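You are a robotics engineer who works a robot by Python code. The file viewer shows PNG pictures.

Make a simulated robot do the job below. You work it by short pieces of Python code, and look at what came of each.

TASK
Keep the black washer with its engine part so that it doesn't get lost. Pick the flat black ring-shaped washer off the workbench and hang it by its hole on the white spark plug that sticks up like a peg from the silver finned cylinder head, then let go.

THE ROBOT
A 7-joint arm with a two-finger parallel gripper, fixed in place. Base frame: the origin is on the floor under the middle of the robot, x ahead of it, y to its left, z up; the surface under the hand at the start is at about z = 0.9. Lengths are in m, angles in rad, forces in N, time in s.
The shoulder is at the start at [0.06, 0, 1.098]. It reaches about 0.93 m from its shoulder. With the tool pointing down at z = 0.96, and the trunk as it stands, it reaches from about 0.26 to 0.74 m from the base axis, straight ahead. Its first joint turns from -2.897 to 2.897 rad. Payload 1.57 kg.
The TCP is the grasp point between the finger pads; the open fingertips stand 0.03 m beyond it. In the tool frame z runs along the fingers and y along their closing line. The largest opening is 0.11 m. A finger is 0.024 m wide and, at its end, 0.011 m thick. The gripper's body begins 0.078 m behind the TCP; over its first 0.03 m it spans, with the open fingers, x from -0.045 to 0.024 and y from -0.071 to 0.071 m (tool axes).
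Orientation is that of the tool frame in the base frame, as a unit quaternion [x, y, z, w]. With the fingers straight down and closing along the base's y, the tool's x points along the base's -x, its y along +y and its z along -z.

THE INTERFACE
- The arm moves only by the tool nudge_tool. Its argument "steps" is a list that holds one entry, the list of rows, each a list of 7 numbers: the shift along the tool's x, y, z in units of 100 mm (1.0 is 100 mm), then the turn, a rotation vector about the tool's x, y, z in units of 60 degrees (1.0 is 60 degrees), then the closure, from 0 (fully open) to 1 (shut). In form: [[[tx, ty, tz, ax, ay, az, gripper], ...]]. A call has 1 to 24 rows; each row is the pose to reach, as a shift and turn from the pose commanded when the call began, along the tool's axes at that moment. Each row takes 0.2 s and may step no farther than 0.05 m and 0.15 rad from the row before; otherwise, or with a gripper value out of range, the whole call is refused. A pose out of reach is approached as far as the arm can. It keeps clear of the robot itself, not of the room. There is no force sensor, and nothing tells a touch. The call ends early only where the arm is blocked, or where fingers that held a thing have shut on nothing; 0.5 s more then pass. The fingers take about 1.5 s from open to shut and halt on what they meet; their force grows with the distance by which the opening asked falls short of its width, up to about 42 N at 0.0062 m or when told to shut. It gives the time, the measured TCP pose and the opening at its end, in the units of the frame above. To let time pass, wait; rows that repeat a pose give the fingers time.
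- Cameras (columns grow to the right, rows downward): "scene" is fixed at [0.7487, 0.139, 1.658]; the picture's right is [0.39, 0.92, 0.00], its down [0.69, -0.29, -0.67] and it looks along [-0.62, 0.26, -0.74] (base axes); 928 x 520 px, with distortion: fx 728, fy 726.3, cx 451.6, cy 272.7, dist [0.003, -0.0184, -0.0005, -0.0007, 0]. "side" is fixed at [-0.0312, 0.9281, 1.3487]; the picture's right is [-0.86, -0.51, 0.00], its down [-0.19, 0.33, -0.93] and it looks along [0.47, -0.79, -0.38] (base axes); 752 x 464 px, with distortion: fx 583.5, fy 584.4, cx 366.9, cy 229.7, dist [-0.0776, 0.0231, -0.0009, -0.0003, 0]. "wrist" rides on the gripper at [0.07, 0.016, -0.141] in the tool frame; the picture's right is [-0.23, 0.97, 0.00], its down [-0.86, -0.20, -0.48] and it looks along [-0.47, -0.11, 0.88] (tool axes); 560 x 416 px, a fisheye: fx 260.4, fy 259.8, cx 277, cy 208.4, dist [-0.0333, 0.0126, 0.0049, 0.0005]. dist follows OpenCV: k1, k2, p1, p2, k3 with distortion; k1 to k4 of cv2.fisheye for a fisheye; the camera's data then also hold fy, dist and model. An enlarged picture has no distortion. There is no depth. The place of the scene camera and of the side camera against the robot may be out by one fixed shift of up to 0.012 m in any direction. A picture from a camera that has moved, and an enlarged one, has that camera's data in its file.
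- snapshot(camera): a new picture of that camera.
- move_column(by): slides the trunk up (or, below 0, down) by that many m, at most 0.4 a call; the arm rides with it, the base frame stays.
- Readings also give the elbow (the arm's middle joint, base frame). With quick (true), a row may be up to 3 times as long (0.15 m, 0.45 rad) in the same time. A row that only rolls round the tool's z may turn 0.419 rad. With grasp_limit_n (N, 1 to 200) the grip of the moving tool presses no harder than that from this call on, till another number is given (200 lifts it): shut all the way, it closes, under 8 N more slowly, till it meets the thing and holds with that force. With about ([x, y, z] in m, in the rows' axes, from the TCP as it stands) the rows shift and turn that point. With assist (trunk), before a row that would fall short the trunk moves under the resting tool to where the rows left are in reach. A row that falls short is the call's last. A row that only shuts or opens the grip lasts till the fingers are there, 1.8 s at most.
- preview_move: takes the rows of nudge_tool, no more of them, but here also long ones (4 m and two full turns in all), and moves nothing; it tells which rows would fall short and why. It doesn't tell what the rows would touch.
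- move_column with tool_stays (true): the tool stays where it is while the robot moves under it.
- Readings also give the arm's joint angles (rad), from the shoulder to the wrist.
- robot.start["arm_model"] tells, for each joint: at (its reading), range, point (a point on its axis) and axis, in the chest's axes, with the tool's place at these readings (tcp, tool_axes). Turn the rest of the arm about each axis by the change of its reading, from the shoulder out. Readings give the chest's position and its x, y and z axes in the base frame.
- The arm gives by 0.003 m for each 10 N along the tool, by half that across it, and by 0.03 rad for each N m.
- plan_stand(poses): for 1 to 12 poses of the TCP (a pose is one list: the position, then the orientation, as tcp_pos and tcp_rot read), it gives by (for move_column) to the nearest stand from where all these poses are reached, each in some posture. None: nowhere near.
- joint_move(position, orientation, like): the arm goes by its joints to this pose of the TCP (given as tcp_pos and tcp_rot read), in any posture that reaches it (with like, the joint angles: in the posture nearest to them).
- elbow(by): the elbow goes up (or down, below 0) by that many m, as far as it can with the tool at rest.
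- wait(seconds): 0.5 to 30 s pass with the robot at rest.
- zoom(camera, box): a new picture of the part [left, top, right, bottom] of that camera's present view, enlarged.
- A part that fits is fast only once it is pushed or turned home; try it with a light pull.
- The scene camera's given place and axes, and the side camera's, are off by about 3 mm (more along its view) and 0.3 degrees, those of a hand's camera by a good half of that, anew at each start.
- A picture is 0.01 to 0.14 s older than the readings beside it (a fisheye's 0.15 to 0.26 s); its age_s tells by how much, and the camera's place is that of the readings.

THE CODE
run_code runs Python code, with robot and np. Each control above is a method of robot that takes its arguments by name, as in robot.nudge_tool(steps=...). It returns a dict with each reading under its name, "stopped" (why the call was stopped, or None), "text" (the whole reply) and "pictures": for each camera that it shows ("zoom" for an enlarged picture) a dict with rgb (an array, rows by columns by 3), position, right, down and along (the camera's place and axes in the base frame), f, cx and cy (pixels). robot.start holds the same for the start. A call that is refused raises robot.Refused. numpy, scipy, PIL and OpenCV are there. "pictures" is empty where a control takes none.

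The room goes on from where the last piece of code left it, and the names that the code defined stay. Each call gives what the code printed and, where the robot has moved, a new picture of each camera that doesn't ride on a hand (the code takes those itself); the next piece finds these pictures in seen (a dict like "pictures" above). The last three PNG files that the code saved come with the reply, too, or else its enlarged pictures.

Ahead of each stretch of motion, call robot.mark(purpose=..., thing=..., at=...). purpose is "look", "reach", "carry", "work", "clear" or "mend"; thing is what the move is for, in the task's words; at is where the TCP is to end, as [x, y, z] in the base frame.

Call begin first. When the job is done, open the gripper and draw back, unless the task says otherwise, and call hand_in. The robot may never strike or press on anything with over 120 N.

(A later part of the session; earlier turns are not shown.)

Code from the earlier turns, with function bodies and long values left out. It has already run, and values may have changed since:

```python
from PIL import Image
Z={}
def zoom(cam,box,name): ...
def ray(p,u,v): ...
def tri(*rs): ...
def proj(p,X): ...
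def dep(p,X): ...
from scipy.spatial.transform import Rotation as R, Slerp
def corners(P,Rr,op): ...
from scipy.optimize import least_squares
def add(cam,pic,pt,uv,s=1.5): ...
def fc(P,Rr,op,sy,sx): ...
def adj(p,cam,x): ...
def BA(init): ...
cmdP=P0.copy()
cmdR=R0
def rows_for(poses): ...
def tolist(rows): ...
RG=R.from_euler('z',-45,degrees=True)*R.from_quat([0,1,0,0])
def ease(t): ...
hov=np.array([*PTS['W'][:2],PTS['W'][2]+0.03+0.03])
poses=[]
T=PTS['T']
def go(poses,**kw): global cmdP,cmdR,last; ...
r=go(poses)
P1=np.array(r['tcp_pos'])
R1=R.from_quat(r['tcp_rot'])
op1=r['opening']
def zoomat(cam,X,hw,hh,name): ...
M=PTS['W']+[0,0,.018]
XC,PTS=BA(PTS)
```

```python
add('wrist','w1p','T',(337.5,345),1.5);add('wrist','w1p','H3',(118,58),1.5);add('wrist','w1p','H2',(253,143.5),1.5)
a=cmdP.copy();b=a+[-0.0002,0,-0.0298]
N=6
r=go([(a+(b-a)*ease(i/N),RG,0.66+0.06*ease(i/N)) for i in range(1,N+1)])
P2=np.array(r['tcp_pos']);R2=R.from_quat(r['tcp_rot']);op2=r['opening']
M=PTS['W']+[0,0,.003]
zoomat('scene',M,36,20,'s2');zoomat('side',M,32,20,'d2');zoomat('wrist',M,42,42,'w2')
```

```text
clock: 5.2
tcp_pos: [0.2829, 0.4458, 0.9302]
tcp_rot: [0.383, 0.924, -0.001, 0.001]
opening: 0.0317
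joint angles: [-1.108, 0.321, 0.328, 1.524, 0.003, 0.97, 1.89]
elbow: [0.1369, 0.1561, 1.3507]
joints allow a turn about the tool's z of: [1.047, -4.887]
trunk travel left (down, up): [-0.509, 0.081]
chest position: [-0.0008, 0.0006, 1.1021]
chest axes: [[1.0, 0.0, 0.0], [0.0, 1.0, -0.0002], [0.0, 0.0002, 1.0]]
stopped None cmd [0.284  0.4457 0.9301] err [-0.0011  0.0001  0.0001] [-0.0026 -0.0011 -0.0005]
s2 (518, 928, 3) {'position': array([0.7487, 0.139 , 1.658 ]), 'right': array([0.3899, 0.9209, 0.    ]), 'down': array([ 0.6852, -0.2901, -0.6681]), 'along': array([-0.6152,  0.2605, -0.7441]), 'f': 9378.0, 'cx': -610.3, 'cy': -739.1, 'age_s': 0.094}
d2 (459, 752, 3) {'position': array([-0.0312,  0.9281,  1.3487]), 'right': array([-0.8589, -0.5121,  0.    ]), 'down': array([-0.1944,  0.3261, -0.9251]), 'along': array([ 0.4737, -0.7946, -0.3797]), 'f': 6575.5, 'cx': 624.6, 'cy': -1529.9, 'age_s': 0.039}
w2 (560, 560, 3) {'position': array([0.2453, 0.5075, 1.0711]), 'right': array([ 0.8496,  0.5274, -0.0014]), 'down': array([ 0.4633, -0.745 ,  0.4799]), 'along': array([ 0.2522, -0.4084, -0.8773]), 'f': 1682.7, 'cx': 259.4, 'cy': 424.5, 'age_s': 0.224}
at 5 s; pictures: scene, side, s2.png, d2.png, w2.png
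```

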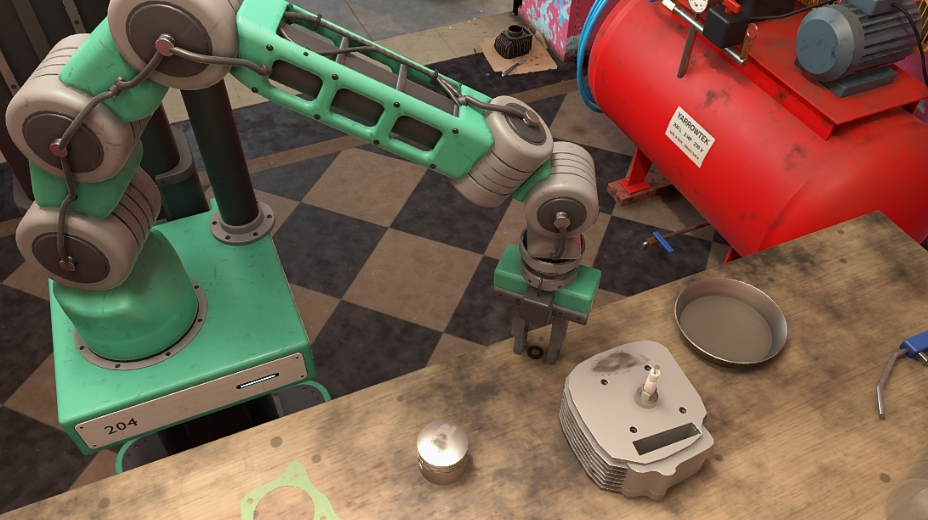

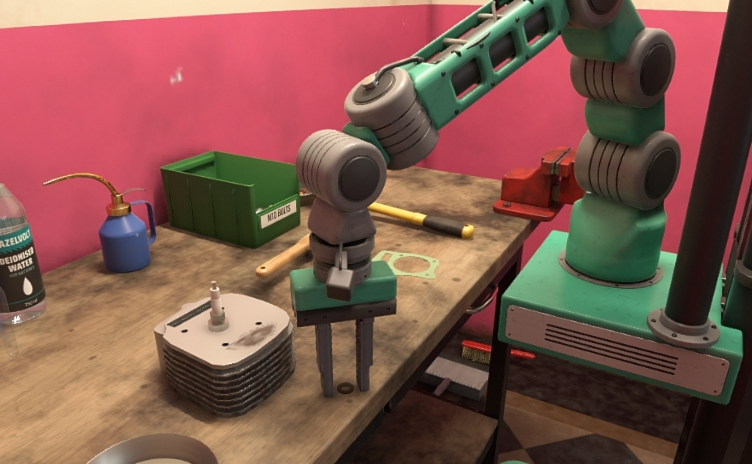

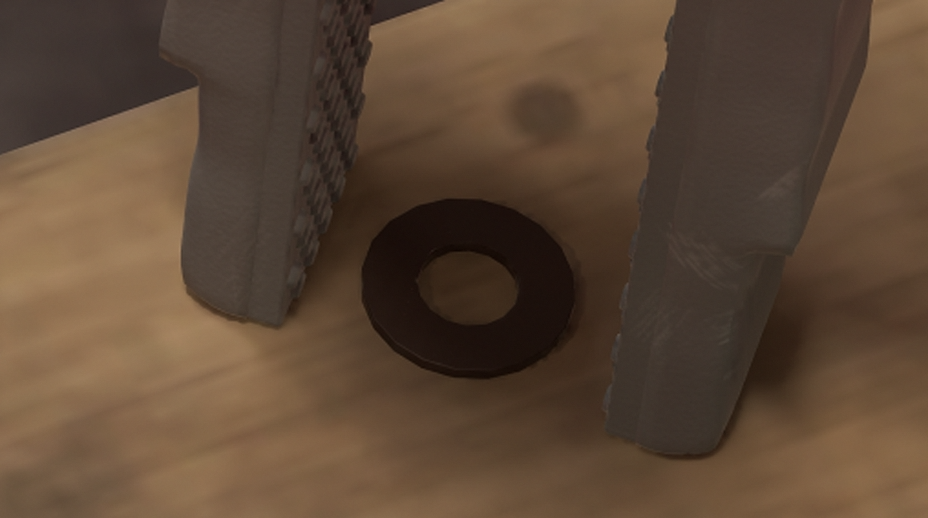

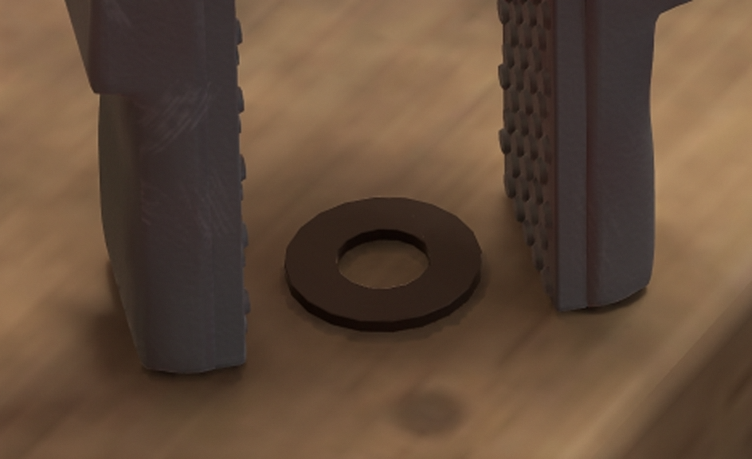

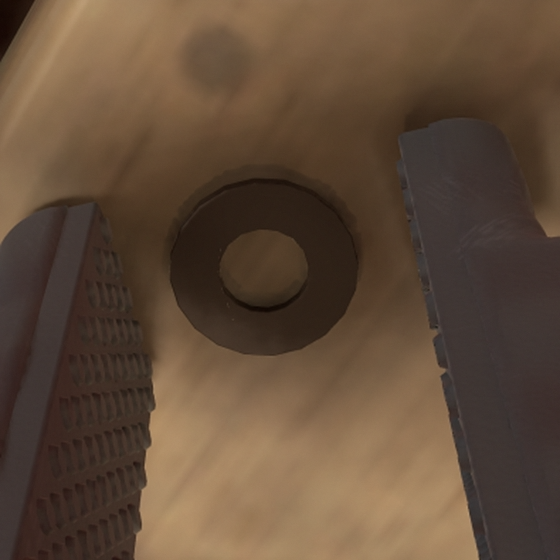

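```python
def fitpose(obs,Rr,op,P,hw=None):
    hw=.012+XC[21] if hw is None else hw
    def res(x):
        return np.concatenate([proj(adj(Z[n],cam,XC),x[:3]+Rr.apply([sx*hw,sy*(op/2+x[3]),.03]))[0]-uv for cam,n,sy,sx,uv in obs])
    o=least_squares(res,[*P,0.0009],x_scale=.001);return o.x,o.fun
o2=[('scene','s2',-1,-1,(281,326)),('scene','s2',1,-1,(607,431)),('side','d2',1,1,(246,364)),('side','d2',-1,1,(558,311))]
for hw in(.0113,.0115,.012):
    x,f=fitpose(o2,R2,op2,P2,hw);print(hw,x,f,'tip z',x[2]-.03)
Wt=tri(ray(adj(Z['s2'],'scene',XC),468,284),ray(adj(Z['d2'],'side',XC),383,259.5));print(Wt)
print('thick',11*dep(Z['d2'],Wt[0])/Z['d2']['f']/np.cos(np.radians(37.6)))
print(tri(ray(adj(Z['s2'],'scene',XC),545,112),ray(adj(Z['d2'],'side',XC),428,412)))
```

```text
0.0113 [0.2834 0.4474 0.9291 0.0009] [-2.1872 -1.424  -2.1663 -0.715  -2.5414 -0.2435 -2.5245  1.5108] tip z 0.8991297833430564
0.0115 [0.2834 0.4474 0.9293 0.0009] [-2.0763 -1.3717 -2.0809 -0.6707 -2.4412 -0.2698 -2.3953  1.4798] tip z 0.8993349614425243
0.012 [0.2833 0.4476 0.9298 0.0009] [-1.7988 -1.2406 -1.8669 -0.5598 -2.1905 -0.3357 -2.0722  1.4022] tip z 0.8998479022088035
(array([0.2831, 0.4465, 0.9002]), [np.float64(3.082122106453144e-05), np.float64(3.08212210645573e-05)])
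thick 0.00148199314871415
(array([0.2665, 0.4638, 0.8991]), [np.float64(5.186061982655433e-06), np.float64(5.1860619825822265e-06)])
at 5 s; pictures: none, as the robot has not moved
```

```python
b=cmdP+[0,-0.0003,-0.0006]
r=go([(b,RG,0.72),(b,RG,1.0)],grasp_limit_n=12)
P3=np.array(r['tcp_pos']);R3=R.from_quat(r['tcp_rot']);op3=r['opening']
zoomat('scene',M,36,20,'s3');zoomat('side',M,32,20,'d3');zoomat('wrist',M,42,42,'w3')
```

```text
clock: 6.6
tcp_pos: [0.2831, 0.4452, 0.9295]
tcp_rot: [0.382, 0.924, 0.0, 0.0]
opening: 0.0189
joint angles: [-1.107, 0.318, 0.33, 1.527, 0.0, 0.967, 1.892]
elbow: [0.1367, 0.1534, 1.3529]
joints allow a turn about the tool's z of: [1.047, -4.887]
trunk travel left (down, up): [-0.509, 0.081]
chest position: [-0.0011, 0.0005, 1.102]
chest axes: [[1.0, 0.0001, 0.0003], [-0.0001, 1.0, -0.0001], [-0.0003, 0.0001, 1.0]]
stopped None cmd [0.284  0.4454 0.9295] err [-0.0009 -0.0002  0.    ] [0.     0.     0.0014]
s3 (518, 928, 3) {'position': array([0.7487, 0.139 , 1.658 ]), 'right': array([0.3899, 0.9209, 0.    ]), 'down': array([ 0.6852, -0.2901, -0.6681]), 'along': array([-0.6152,  0.2605, -0.7441]), 'f': 9378.0, 'cx': -610.3, 'cy': -739.1, 'age_s': 0.084}
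d3 (459, 752, 3) {'position': array([-0.0312,  0.9281,  1.3487]), 'right': array([-0.8589, -0.5121,  0.    ]), 'down': array([-0.1944,  0.3261, -0.9251]), 'along': array([ 0.4737, -0.7946, -0.3797]), 'f': 6575.5, 'cx': 624.6, 'cy': -1529.9, 'age_s': 0.095}
w3 (560, 560, 3) {'position': array([0.2452, 0.5066, 1.0712]), 'right': array([0.8491, 0.5281, 0.001 ]), 'down': array([ 0.4635, -0.7462,  0.4779]), 'along': array([ 0.2532, -0.4054, -0.8784]), 'f': 1682.7, 'cx': 259.4, 'cy': 424.5, 'age_s': 0.213}
at 7 s; pictures: scene, side, s3.png, d3.png, w3.png
```

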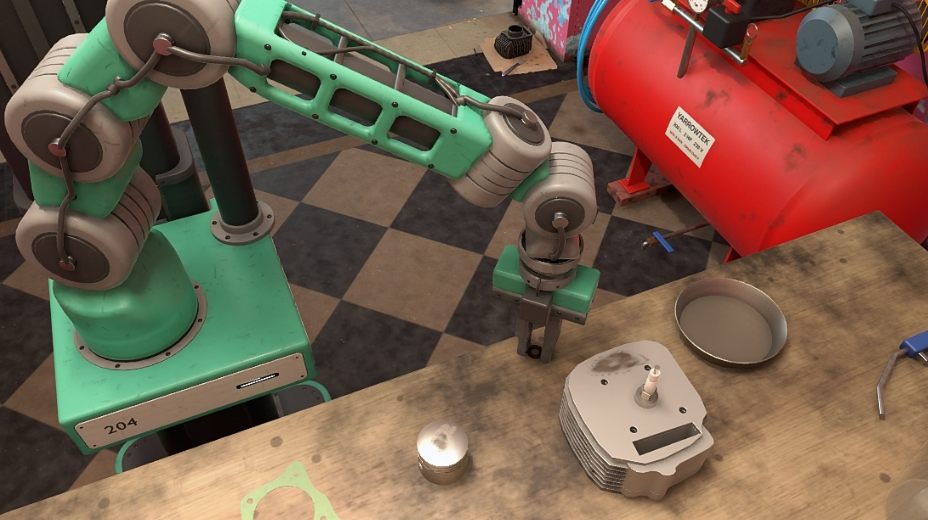

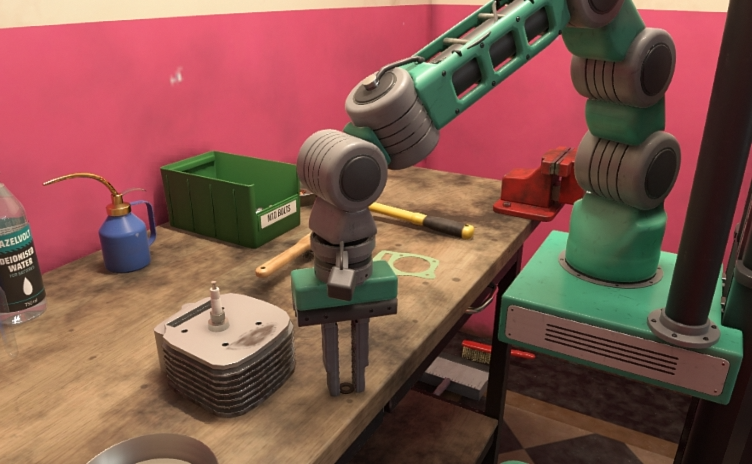

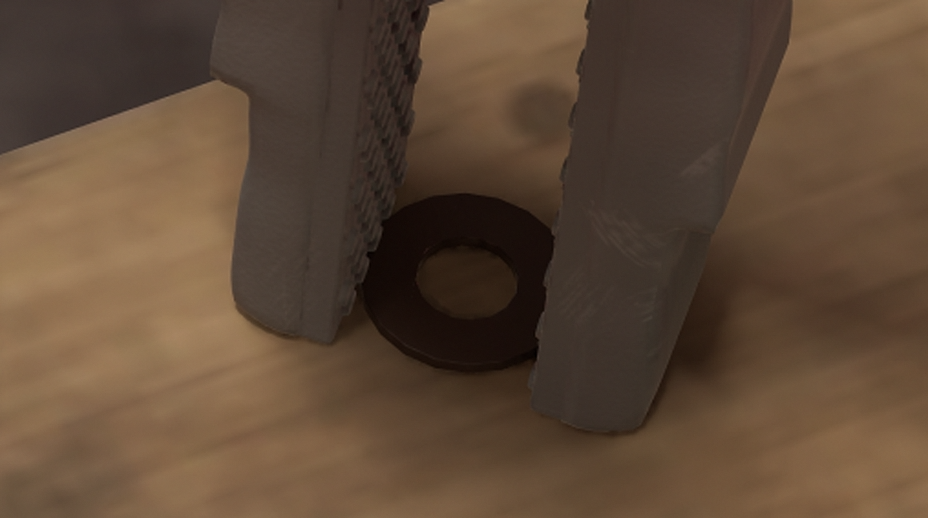

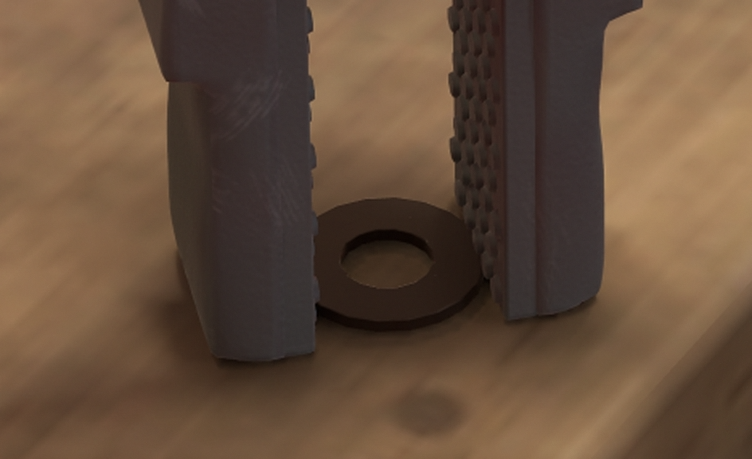

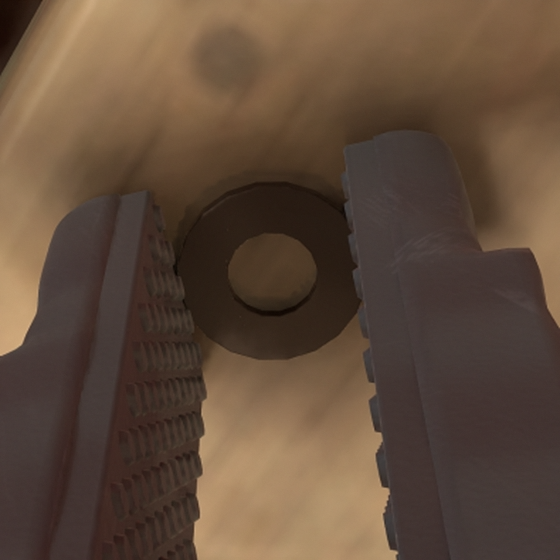

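```python
T=PTS['T']
robot.mark(purpose='carry',thing='black washer onto the white spark plug',at=[float(T[0]),float(T[1]),float(T[2]+0.022)])
a=cmdP.copy();b=a+[0,0,0.025]
N=4
r=go([(a+(b-a)*ease(i/N),RG,1.0) for i in range(1,N+1)])
P4=np.array(r['tcp_pos']);R4=R.from_quat(r['tcp_rot']);op4=r['opening']
M4=M+[0,0,.025]
zoomat('scene',M4,36,20,'s4');zoomat('side',M4,32,20,'d4');zoomat('wrist',M4,42,42,'w4')
```

```text
clock: 7.7
tcp_pos: [0.2836, 0.4452, 0.9534]
tcp_rot: [0.382, 0.924, 0.0, 0.001]
opening: 0.0189
joint angles: [-1.107, 0.29, 0.311, 1.525, 0.0, 1.016, 1.89]
elbow: [0.132, 0.1439, 1.3607]
joints allow a turn about the tool's z of: [1.047, -4.887]
trunk travel left (down, up): [-0.509, 0.081]
chest position: [-0.0008, 0.0006, 1.102]
chest axes: [[1.0, -0.0001, 0.0], [0.0001, 1.0, -0.0002], [0.0, 0.0002, 1.0]]
stopped None cmd [0.284  0.4454 0.9545] err [-0.0004 -0.0002 -0.0011] [-0.0008 -0.0018  0.0014]
s4 (518, 928, 3) {'position': array([0.7487, 0.139 , 1.658 ]), 'right': array([0.3899, 0.9209, 0.    ]), 'down': array([ 0.6852, -0.2901, -0.6681]), 'along': array([-0.6152,  0.2605, -0.7441]), 'f': 9378.0, 'cx': -636.7, 'cy': -584.5, 'age_s': 0.056}
d4 (459, 752, 3) {'position': array([-0.0312,  0.9281,  1.3487]), 'right': array([-0.8589, -0.5121,  0.    ]), 'down': array([-0.1944,  0.3261, -0.9251]), 'along': array([ 0.4737, -0.7946, -0.3797]), 'f': 6589.4, 'cx': 624.7, 'cy': -1339.0, 'age_s': 0.066}
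w4 (560, 560, 3) {'position': array([0.2462, 0.506 , 1.095 ]), 'right': array([0.8492, 0.528 , 0.0007]), 'down': array([ 0.4636, -0.7462,  0.4779]), 'along': array([ 0.2528, -0.4055, -0.8785]), 'f': 1677.6, 'cx': 259.5, 'cy': 430.9, 'age_s': 0.218}
at 8 s; pictures: scene, side, s4.png, d4.png, w4.png
```

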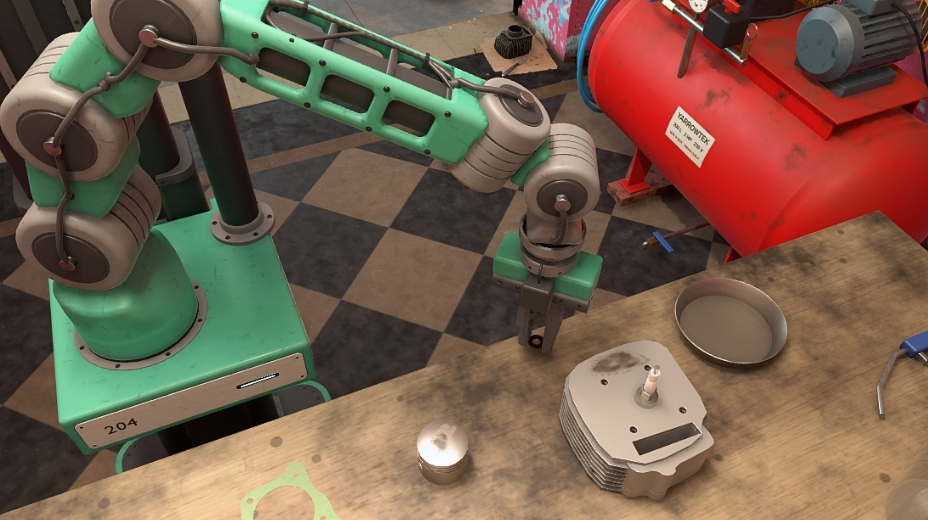

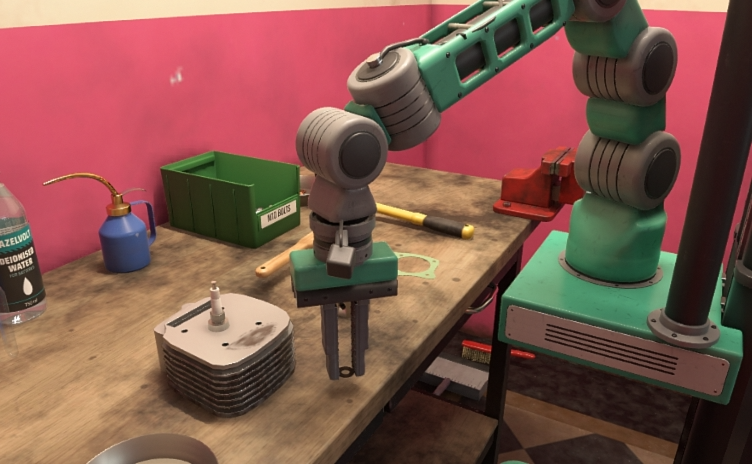

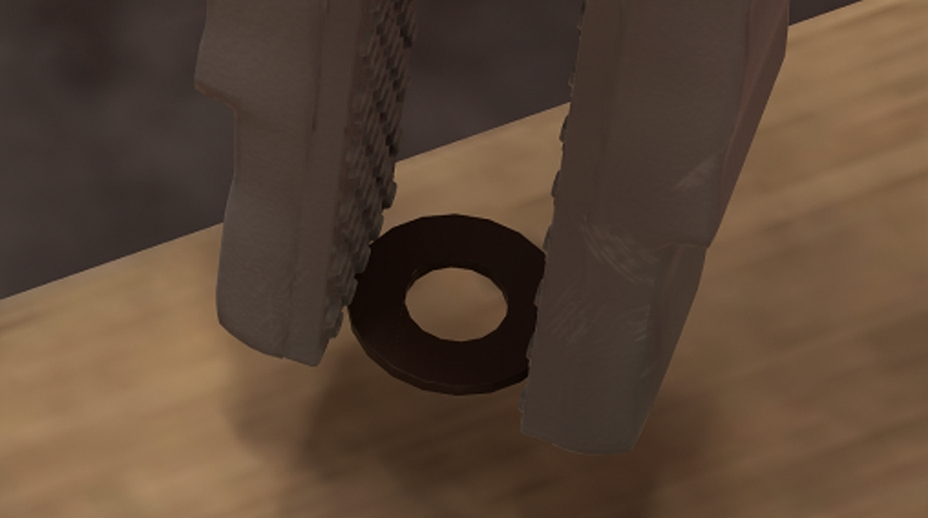

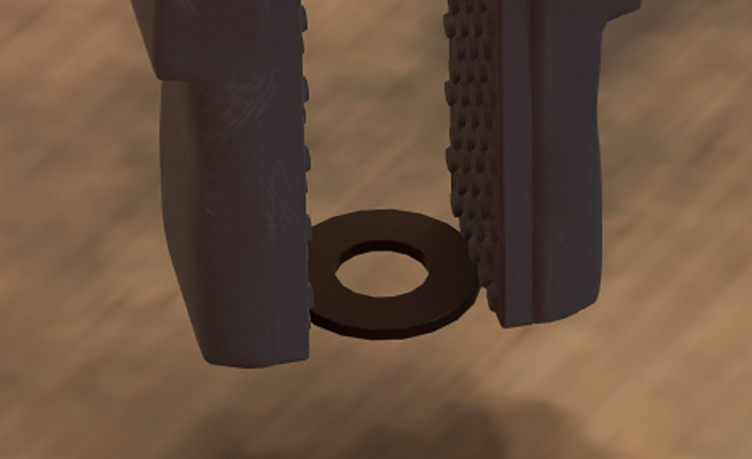

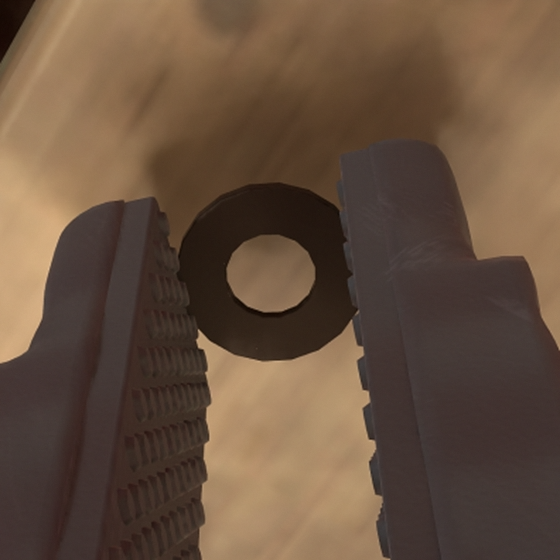

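```python
for nm,o,Rr,op,P,ws,wd in (('3',[('scene','s3',-1,-1,(332,344)),('scene','s3',1,-1,(532,409)),('side','d3',1,1,(315.5,351)),('side','d3',-1,1,(508,321))],R3,op3,P3,(467,279),(387,260)),
   ('4',[('scene','s4',-1,-1,(318,366)),('scene','s4',1,-1,(521,431)),('side','d4',1,1,(309,358)),('side','d4',-1,1,(503,328))],R4,op4,P4,(457,300),(382.5,269))):
    x,f=fitpose(o,Rr,op,P)
    Wh,e=tri(ray(adj(Z['s'+nm],'scene',XC),*ws),ray(adj(Z['d'+nm],'side',XC),*wd))
    print(nm,x,Wh,e,'in tool',Rr.inv().apply(Wh-x[:3]))
off=cmdP-Wh;print('cmd - washer',off)
p0=cmdP.copy();p3=T+off+[0,0,0.010]
p1=p0+[0,0,0.11];p2=p3+[-0.06,-0.022,0.03]
N=14;poses=[]
for i in range(1,N+1):
    s=ease(i/N)
    poses.append(((1-s)**3*p0+3*s*(1-s)**2*p1+3*s*s*(1-s)*p2+s**3*p3,RG,1.0))
print(np.array([p[0] for p in poses]))
print(np.linalg.norm(np.diff([cmdP]+[p[0] for p in poses],axis=0),axis=1))
print(robot.preview_move(steps=tolist(rows_for(poses)))['text'])
```

```text
3 [0.2827 0.4465 0.9293 0.0008] [0.2826 0.4466 0.9004] [np.float64(1.693938743658587e-05), np.float64(1.69393874365432e-05)] in tool [ 0.0001 -0.      0.0289]
4 [0.2833 0.4457 0.9523 0.0008] [0.2832 0.4458 0.9234] [np.float64(4.495742864193987e-05), np.float64(4.495742864207607e-05)] in tool [ 0.0002 -0.      0.0289]
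cmd - washer [ 0.0008 -0.0005  0.0311]
[[0.284  0.4454 0.9593]
 [0.2848 0.4457 0.9721]
 [0.2874 0.4467 0.9904]
 [0.2932 0.4489 1.0112]
 [0.3031 0.4527 1.032 ]
 [0.317  0.458  1.0504]
 [0.3343 0.4645 1.0649]
 [0.3536 0.4718 1.0746]
 [0.3734 0.4793 1.0795]
 [0.3918 0.4862 1.0803]
 [0.4075 0.492  1.0782]
 [0.4194 0.4964 1.0747]
 [0.427  0.4992 1.0716]
 [0.4296 0.5002 1.0703]]
[0.0048 0.0129 0.0185 0.0218 0.0233 0.0237 0.0235 0.0229 0.0216 0.0197
 0.0169 0.0132 0.0086 0.0031]
every row is in reach
at 8 s; pictures: scene, side
```

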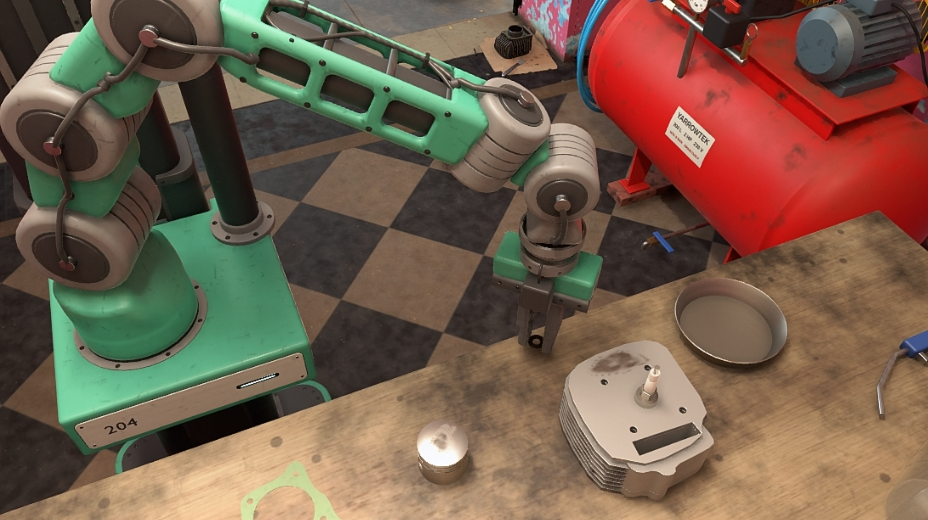

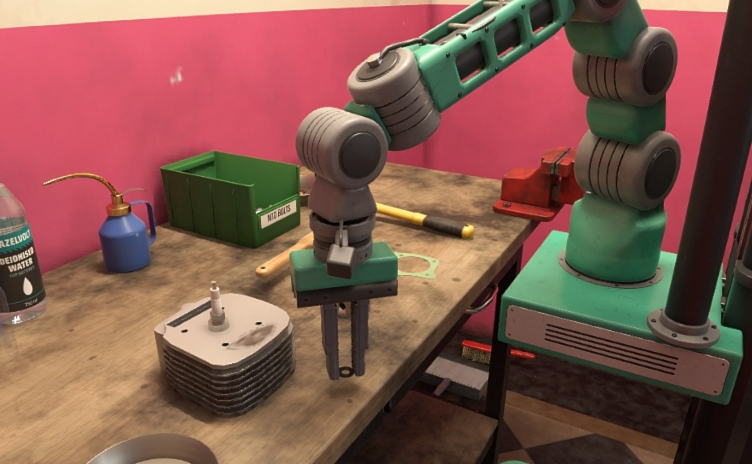

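```python
r=go(poses)
P5=np.array(r['tcp_pos']);R5=R.from_quat(r['tcp_rot']);op5=r['opening']
M5=T+[0,0,.004]
zoomat('scene',M5,45,26,'s5');zoomat('side',M5,34,22,'d5');zoomat('wrist',M5,42,42,'w5')
```

```text
clock: 10.9
tcp_pos: [0.4276, 0.4997, 1.0702]
tcp_rot: [0.382, 0.924, 0.0, 0.001]
opening: 0.0189
joint angles: [-0.935, 0.785, 0.028, 0.805, -0.003, 1.525, 1.724]
elbow: [0.2119, 0.2013, 1.2942]
joints allow a turn about the tool's z of: [1.745, -5.236]
trunk travel left (down, up): [-0.509, 0.081]
chest position: [-0.0008, 0.0005, 1.1021]
chest axes: [[1.0, 0.0, 0.0], [0.0, 1.0, -0.0001], [0.0, 0.0001, 1.0]]
stopped None cmd [0.4296 0.5002 1.0703] err [-0.002  -0.0005 -0.0001] [-0.0008 -0.0018  0.0014]
s5 (518, 928, 3) {'position': array([0.7487, 0.139 , 1.658 ]), 'right': array([0.3899, 0.9209, 0.    ]), 'down': array([ 0.6852, -0.2901, -0.6681]), 'along': array([-0.6152,  0.2605, -0.7441]), 'f': 7226.7, 'cx': -1576.7, 'cy': -650.2, 'age_s': 0.07}
d5 (459, 752, 3) {'position': array([-0.0312,  0.9281,  1.3487]), 'right': array([-0.8589, -0.5121,  0.    ]), 'down': array([-0.1944,  0.3261, -0.9251]), 'along': array([ 0.4737, -0.7946, -0.3797]), 'f': 6007.6, 'cx': 1970.9, 'cy': -271.3, 'age_s': 0.081}
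w5 (560, 560, 3) {'position': array([0.3915, 0.5609, 1.2111]), 'right': array([ 0.8495,  0.5277, -0.0011]), 'down': array([ 0.464 , -0.7459,  0.4779]), 'along': array([ 0.2514, -0.4064, -0.8784]), 'f': 1672.5, 'cx': 259.6, 'cy': 464.7, 'age_s': 0.232}
at 11 s; pictures: scene, side, s5.png, d5.png, w5.png
```

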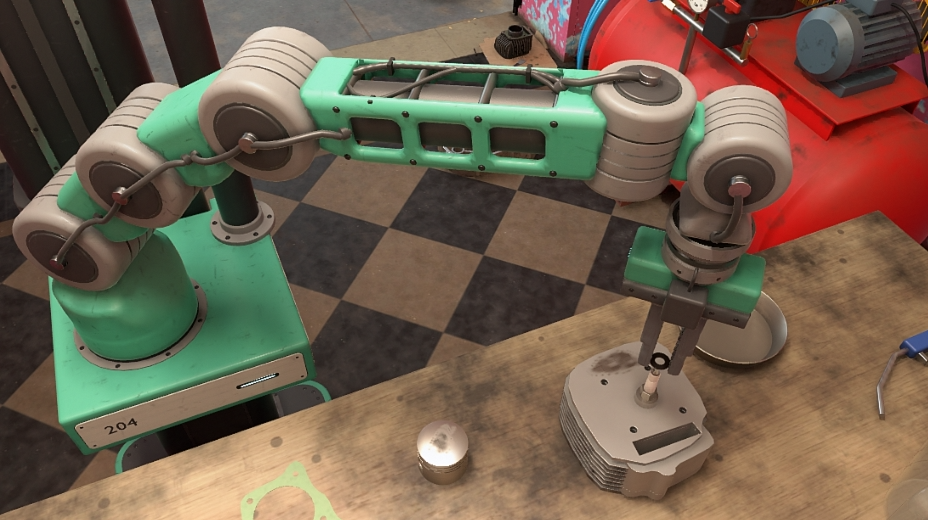

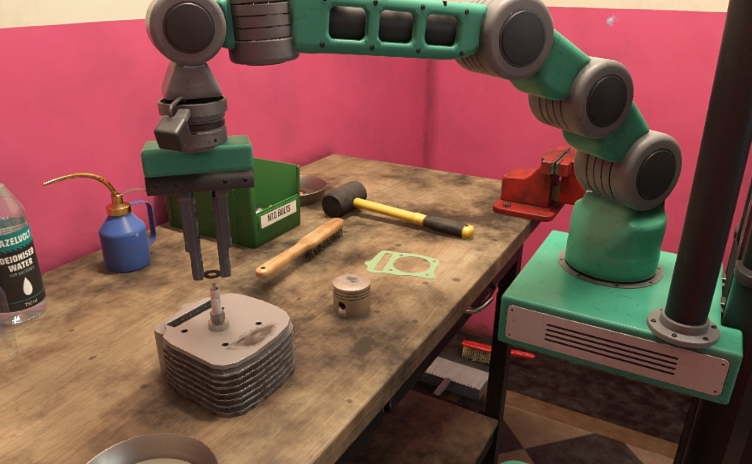

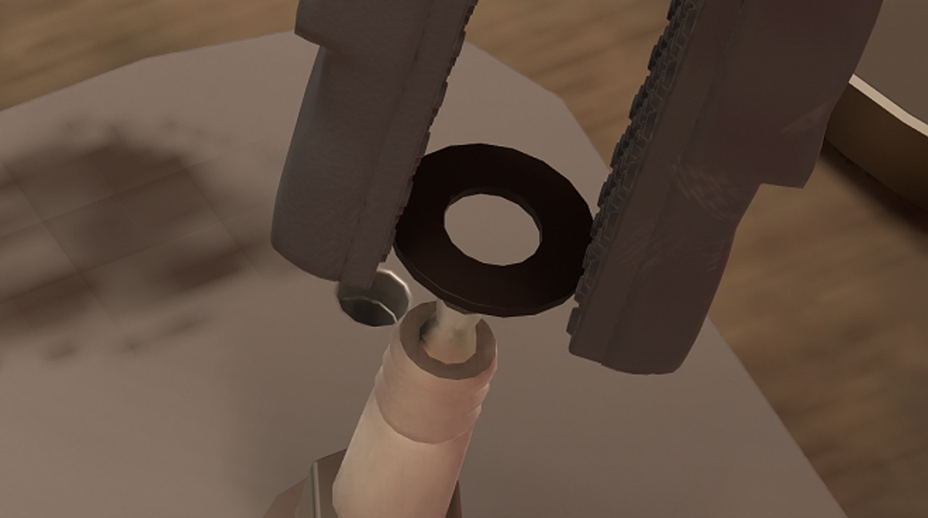

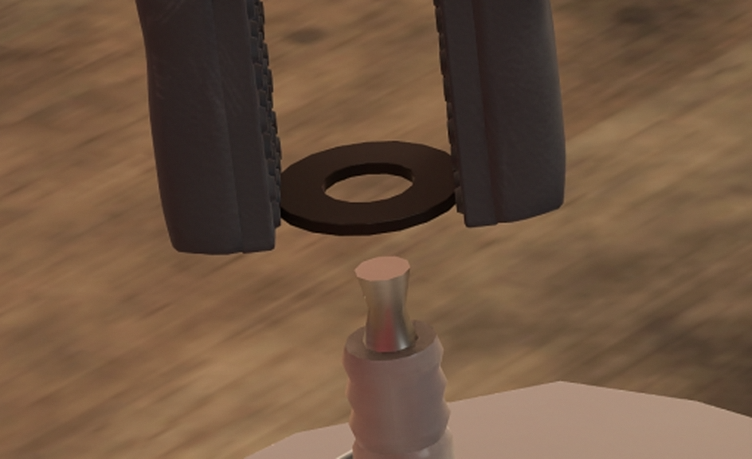

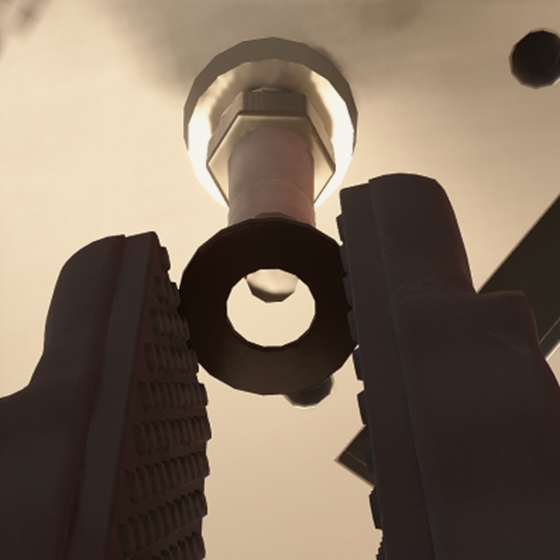

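```python
Wm,e=tri(ray(adj(Z['s5'],'scene',XC),492.5,230),ray(adj(Z['d5'],'side',XC),369,188));print('washer mid',Wm,e)
Tt,e=tri(ray(adj(Z['sp'],'scene',XC),525.5,105),ray(adj(Z['d5'],'side',XC),382.5,268));print('tip',Tt,e)
Sh,e=tri(ray(adj(Z['s5'],'scene',XC),446,340),ray(adj(Z['d5'],'side',XC),391,340));print('shoulder',Sh,e)
print('delta',Tt-Wm,Sh-Wm)
print(proj(adj(Z['w5'],'wrist',XC),[Wm,Tt,Sh]))
```

```text
washer mid [0.4288 0.5014 1.0396] [np.float64(7.925047930297348e-05), np.float64(7.925047930283627e-05)]
tip [0.4289 0.5006 1.0292] [np.float64(1.560083275285446e-05), np.float64(1.560083275289397e-05)]
shoulder [0.4288 0.5006 1.0201] [np.float64(2.1813245563695788e-05), np.float64(2.1813245563533984e-05)]
delta [ 0.     -0.0007 -0.0104] [-0.     -0.0008 -0.0195]
[[285.5089 308.5278]
 [281.0901 278.4567]
 [279.7461 250.116 ]]
at 11 s; pictures: none, as the robot has not moved
```

```python
a=cmdP.copy();N=7
poses=[(a+np.array([0.0001,-0.0005,0])*ease(min(1,i/3))+np.array([0,0,-0.0178])*ease(i/N),RG,1.0) for i in range(1,N+1)]
r=go(poses)
M6=T+[0,0,-.006]
zoomat('scene',M6,45,26,'s6');zoomat('side',M6,34,22,'d6');zoomat('wrist',M6,42,42,'w6')
```

```text
clock: 12.7
tcp_pos: [0.4277, 0.5003, 1.0516]
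tcp_rot: [0.382, 0.924, 0.0, 0.001]
opening: 0.0189
joint angles: [-0.935, 0.771, 0.052, 0.841, 0.0, 1.477, 1.721]
elbow: [0.2119, 0.2013, 1.2942]
joints allow a turn about the tool's z of: [1.92, -4.712]
trunk travel left (down, up): [-0.509, 0.081]
chest position: [-0.0007, 0.0006, 1.102]
chest axes: [[1.0, 0.0, -0.0001], [0.0, 1.0, -0.0002], [0.0001, 0.0002, 1.0]]
stopped None cmd [0.4297 0.4997 1.0525] err [-0.002   0.0006 -0.0009] [-0.0008 -0.0018  0.0014]
s6 (518, 928, 3) {'position': array([0.7487, 0.139 , 1.658 ]), 'right': array([0.3899, 0.9209, 0.    ]), 'down': array([ 0.6852, -0.2901, -0.6681]), 'along': array([-0.6152,  0.2605, -0.7441]), 'f': 7226.7, 'cx': -1556.5, 'cy': -710.2, 'age_s': 0.094}
d6 (459, 752, 3) {'position': array([-0.0312,  0.9281,  1.3487]), 'right': array([-0.8589, -0.5121,  0.    ]), 'down': array([-0.1944,  0.3261, -0.9251]), 'along': array([ 0.4737, -0.7946, -0.3797]), 'f': 6007.6, 'cx': 1961.2, 'cy': -354.1, 'age_s': 0.038}
w6 (560, 560, 3) {'position': array([0.3905, 0.5612, 1.1929]), 'right': array([ 0.8489,  0.5285, -0.0018]), 'down': array([ 0.465 , -0.7454,  0.4776]), 'along': array([ 0.2511, -0.4062, -0.8786]), 'f': 1682.7, 'cx': 252.6, 'cy': 424.5, 'age_s': 0.223}
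at 13 s; pictures: scene, side, s6.png, d6.png, w6.png
```

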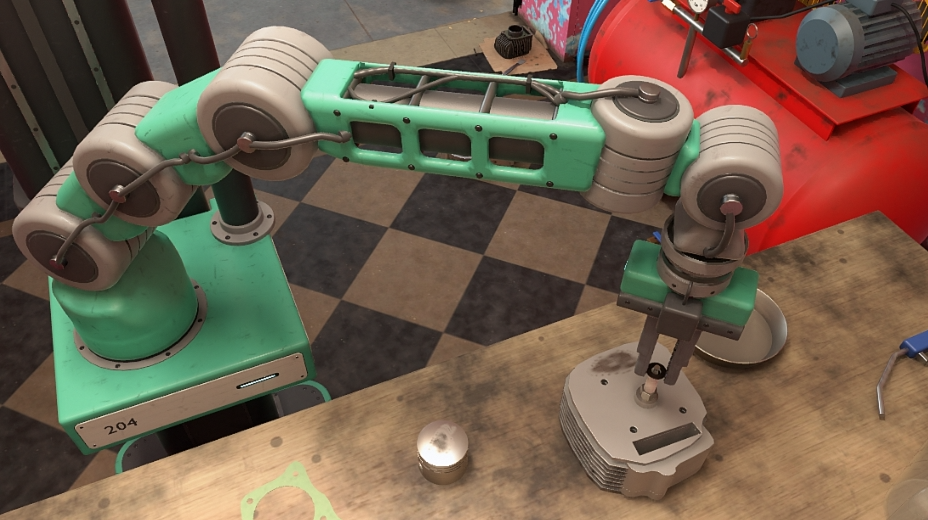

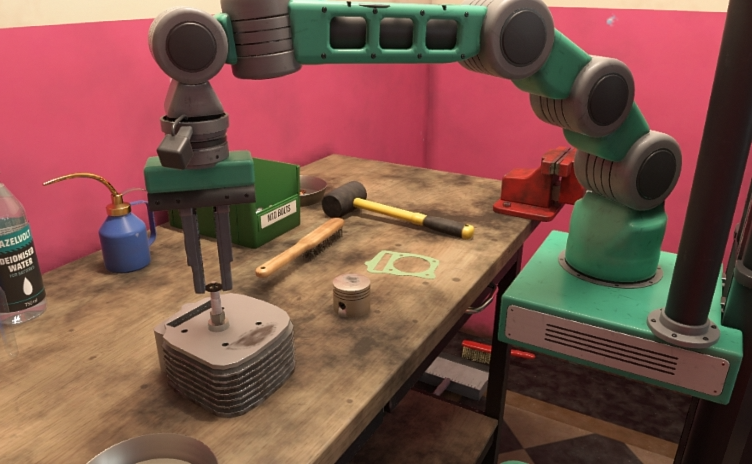

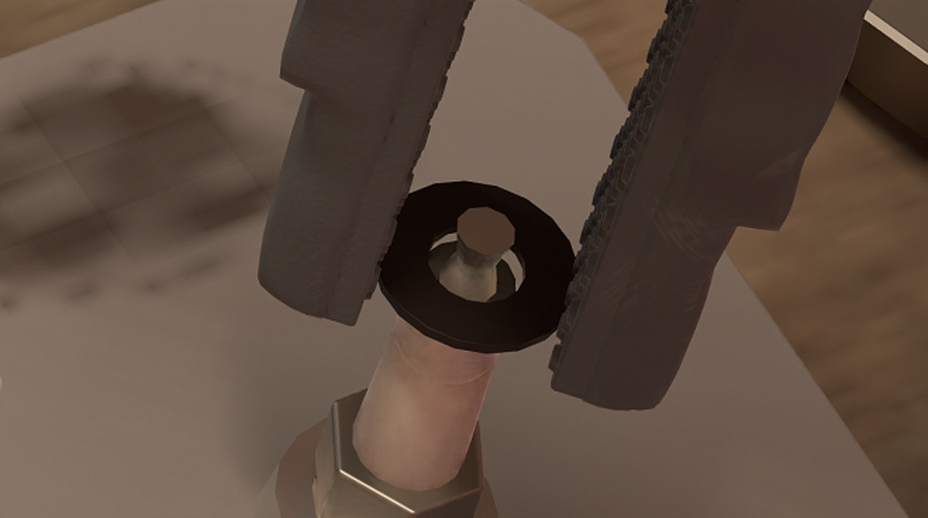

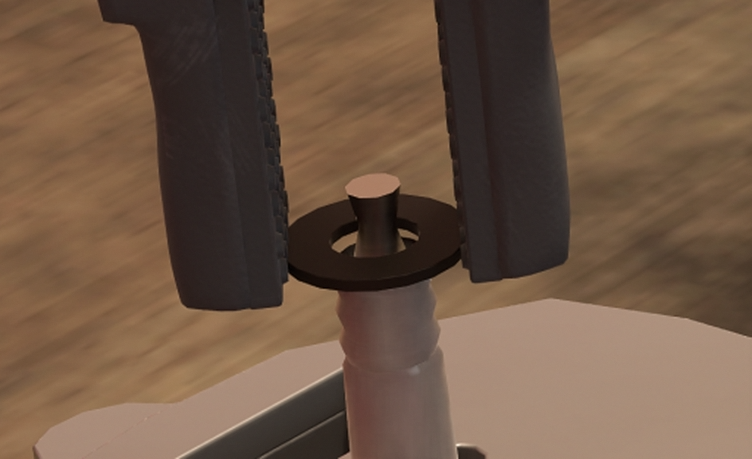

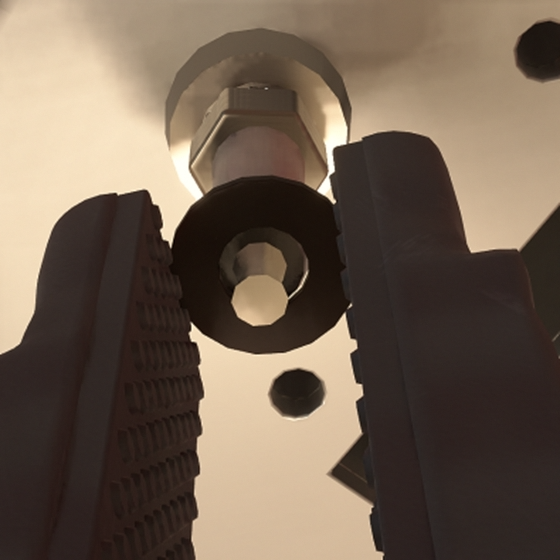

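```python
Wm,e=tri(ray(adj(Z['s6'],'scene',XC),477,266.5),ray(adj(Z['d6'],'side',XC),376,242));print('washer mid',Wm,e)
print('delta',Sh-Wm)
```

```text
washer mid [0.4289 0.5012 1.0223] [np.float64(8.986694566658643e-05), np.float64(8.986694566647693e-05)]
delta [-0.     -0.0006 -0.0022]
at 13 s; pictures: none, as the robot has not moved
```

```python
b=cmdP+[0,-0.0005,-0.0013]
r=go([(b,RG,1.0)])
robot.mark(purpose='clear',thing='black washer',at=[float(b[0]-0.075),float(b[1]-0.09),float(b[2]+0.11)])
r=go([(b,RG,0.62)])
zoomat('scene',M6,45,26,'s7');zoomat('side',M6,34,22,'d7');zoomat('wrist',M6,42,42,'w7')
```

```text
clock: 13.1
tcp_pos: [0.4288, 0.5012, 1.0501]
tcp_rot: [0.382, 0.924, 0.0, 0.001]
opening: 0.0189
joint angles: [-0.935, 0.773, 0.054, 0.841, 0.0, 1.475, 1.721]
elbow: [0.2089, 0.2003, 1.2925]
joints allow a turn about the tool's z of: [1.222, -4.712]
trunk travel left (down, up): [-0.509, 0.081]
chest position: [-0.0008, 0.0007, 1.102]
chest axes: [[1.0, 0.0, 0.0], [0.0, 1.0, -0.0002], [0.0, 0.0002, 1.0]]
stopped None cmd [0.4297 0.4992 1.0512] err [-0.0009  0.002  -0.0011] [-0.0008 -0.0018  0.0014]
clock: 14.0
tcp_pos: [0.4276, 0.5002, 1.0502]
tcp_rot: [0.382, 0.924, 0.0, 0.001]
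opening: 0.0415
joint angles: [-0.935, 0.768, 0.056, 0.846, 0.002, 1.471, 1.719]
elbow: [0.2081, 0.1986, 1.2943]
joints allow a turn about the tool's z of: [1.222, -4.712]
trunk travel left (down, up): [-0.509, 0.081]
chest position: [-0.0008, 0.0006, 1.102]
chest axes: [[1.0, 0.0, 0.0], [0.0, 1.0, -0.0002], [0.0, 0.0002, 1.0]]
stopped None cmd [0.4297 0.4992 1.0512] err [-0.0021  0.001  -0.001 ] [-0.0008 -0.0018  0.0014]
s7 (518, 928, 3) {'position': array([0.7487, 0.139 , 1.658 ]), 'right': array([0.3899, 0.9209, 0.    ]), 'down': array([ 0.6852, -0.2901, -0.6681]), 'along': array([-0.6152,  0.2605, -0.7441]), 'f': 7226.7, 'cx': -1556.5, 'cy': -710.2, 'age_s': 0.05}
d7 (459, 752, 3) {'position': array([-0.0312,  0.9281,  1.3487]), 'right': array([-0.8589, -0.5121,  0.    ]), 'down': array([-0.1944,  0.3261, -0.9251]), 'along': array([ 0.4737, -0.7946, -0.3797]), 'f': 6007.6, 'cx': 1961.2, 'cy': -354.1, 'age_s': 0.061}
w7 (560, 560, 3) {'position': array([0.3904, 0.5605, 1.1924]), 'right': array([0.8495, 0.5276, 0.0014]), 'down': array([ 0.4625, -0.7458,  0.4795]), 'along': array([ 0.254 , -0.4066, -0.8775]), 'f': 1677.6, 'cx': 252.7, 'cy': 430.9, 'age_s': 0.213}
at 14 s; pictures: scene, side, s7.png, d7.png, w7.png
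```

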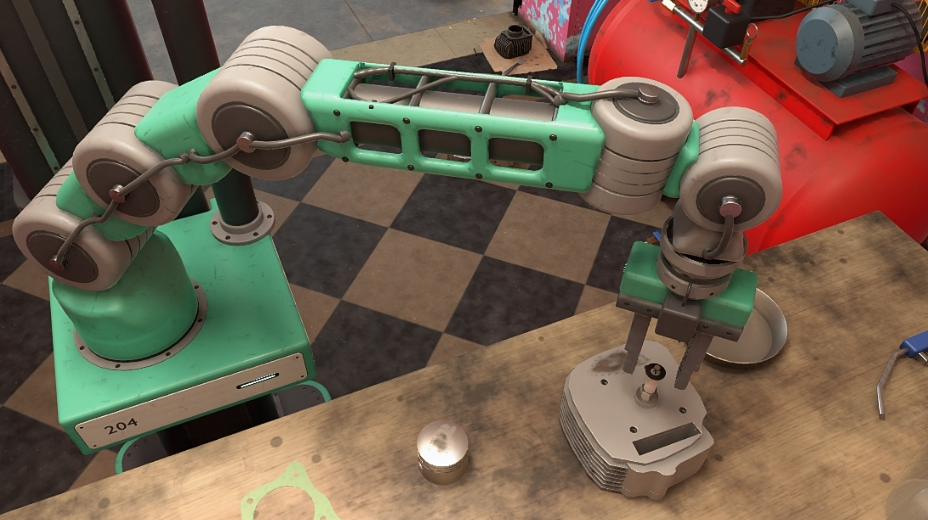

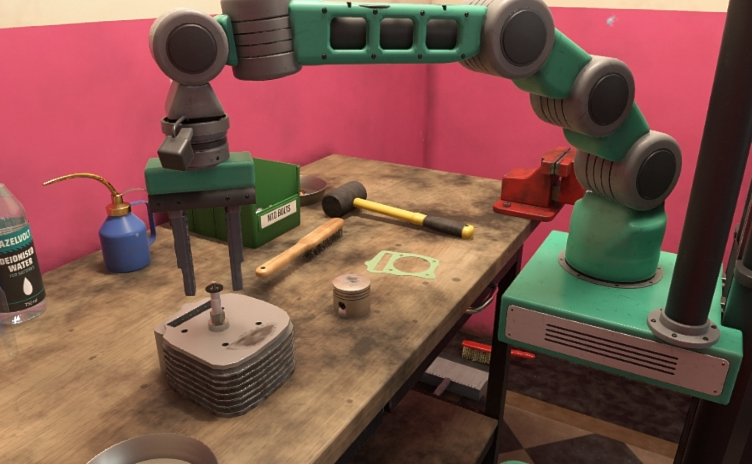

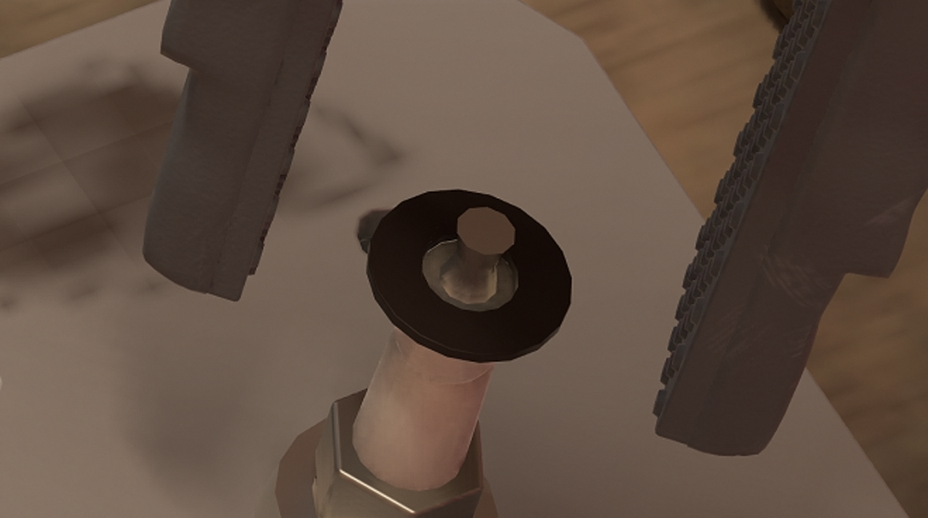

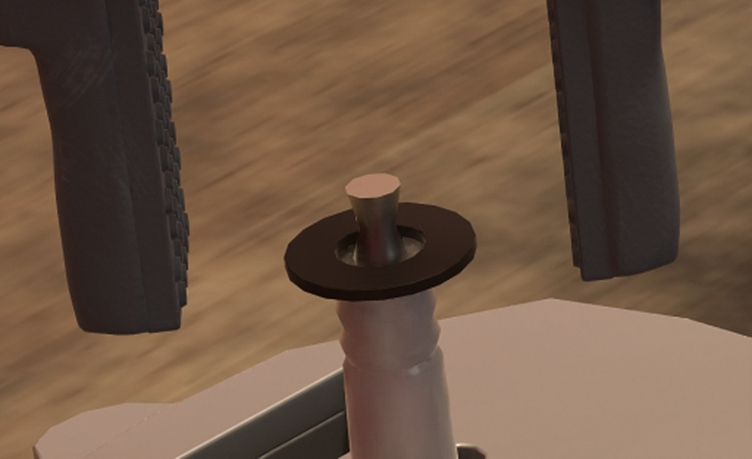

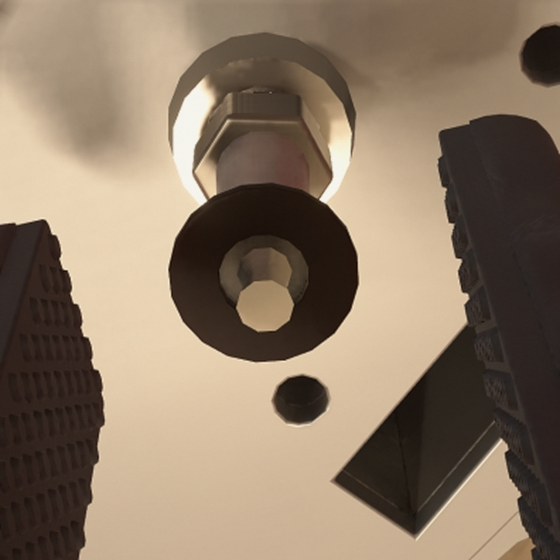

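```python
p0=cmdP.copy();p3=p0+[-0.075,-0.09,0.11];p1=p0+[0,0,0.06]
N=9;poses=[]
for i in range(1,N+1):
    s=ease(i/N)
    poses.append(((1-s)**2*p0+2*s*(1-s)*p1+s*s*p3,RG,0.62*max(0,1-i/6)))
pv=robot.preview_move(steps=tolist(rows_for(poses)))['text'];print(pv)
print(np.array([p[0]-p0 for p in poses]))
if 'every row is in reach' in pv:
    r=go(poses)
    zoom('scene',[610,355,690,415],'s8');zoom('side',[180,272,255,337],'d8')
```

```text
every row is in reach
[[-0.0001 -0.0001  0.0041]
 [-0.0012 -0.0014  0.015 ]
 [-0.005  -0.006   0.0304]
 [-0.013  -0.0157  0.0483]
 [-0.0255 -0.0306  0.0666]
 [-0.0412 -0.0494  0.0834]
 [-0.0573 -0.0687  0.0972]
 [-0.0699 -0.0839  0.1066]
 [-0.075  -0.09    0.11  ]]
clock: 16.3
tcp_pos: [0.353, 0.4103, 1.1619]
tcp_rot: [0.382, 0.924, 0.0, 0.002]
opening: 0.1098
joint angles: [-0.953, 0.269, 0.101, 1.251, 0.03, 1.52, 1.709]
elbow: [0.1374, 0.1086, 1.386]
joints allow a turn about the tool's z of: [2.269, -5.76]
trunk travel left (down, up): [-0.509, 0.081]
chest position: [-0.0008, 0.0004, 1.102]
chest axes: [[1.0, 0.0, 0.0], [0.0, 1.0, 0.0], [0.0, 0.0, 1.0]]
stopped None cmd [0.3547 0.4092 1.1612] err [-0.0017  0.0011  0.0007] [-0.0015 -0.0037  0.0014]
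s8 (518, 928, 3) {'position': array([0.7487, 0.139 , 1.658 ]), 'right': array([0.3899, 0.9209, 0.    ]), 'down': array([ 0.6852, -0.2901, -0.6681]), 'along': array([-0.6152,  0.2605, -0.7441]), 'f': 6258.4, 'cx': -1242.7, 'cy': -709.3, 'age_s': 0.044}
d8 (459, 752, 3) {'position': array([-0.0312,  0.9281,  1.3487]), 'right': array([-0.8589, -0.5121,  0.    ]), 'down': array([-0.1944,  0.3261, -0.9251]), 'along': array([ 0.4737, -0.7946, -0.3797]), 'f': 4059.6, 'cx': 1423.4, 'cy': -295.3, 'age_s': 0.054}
at 16 s; pictures: scene, side, s8.png, d8.png
```

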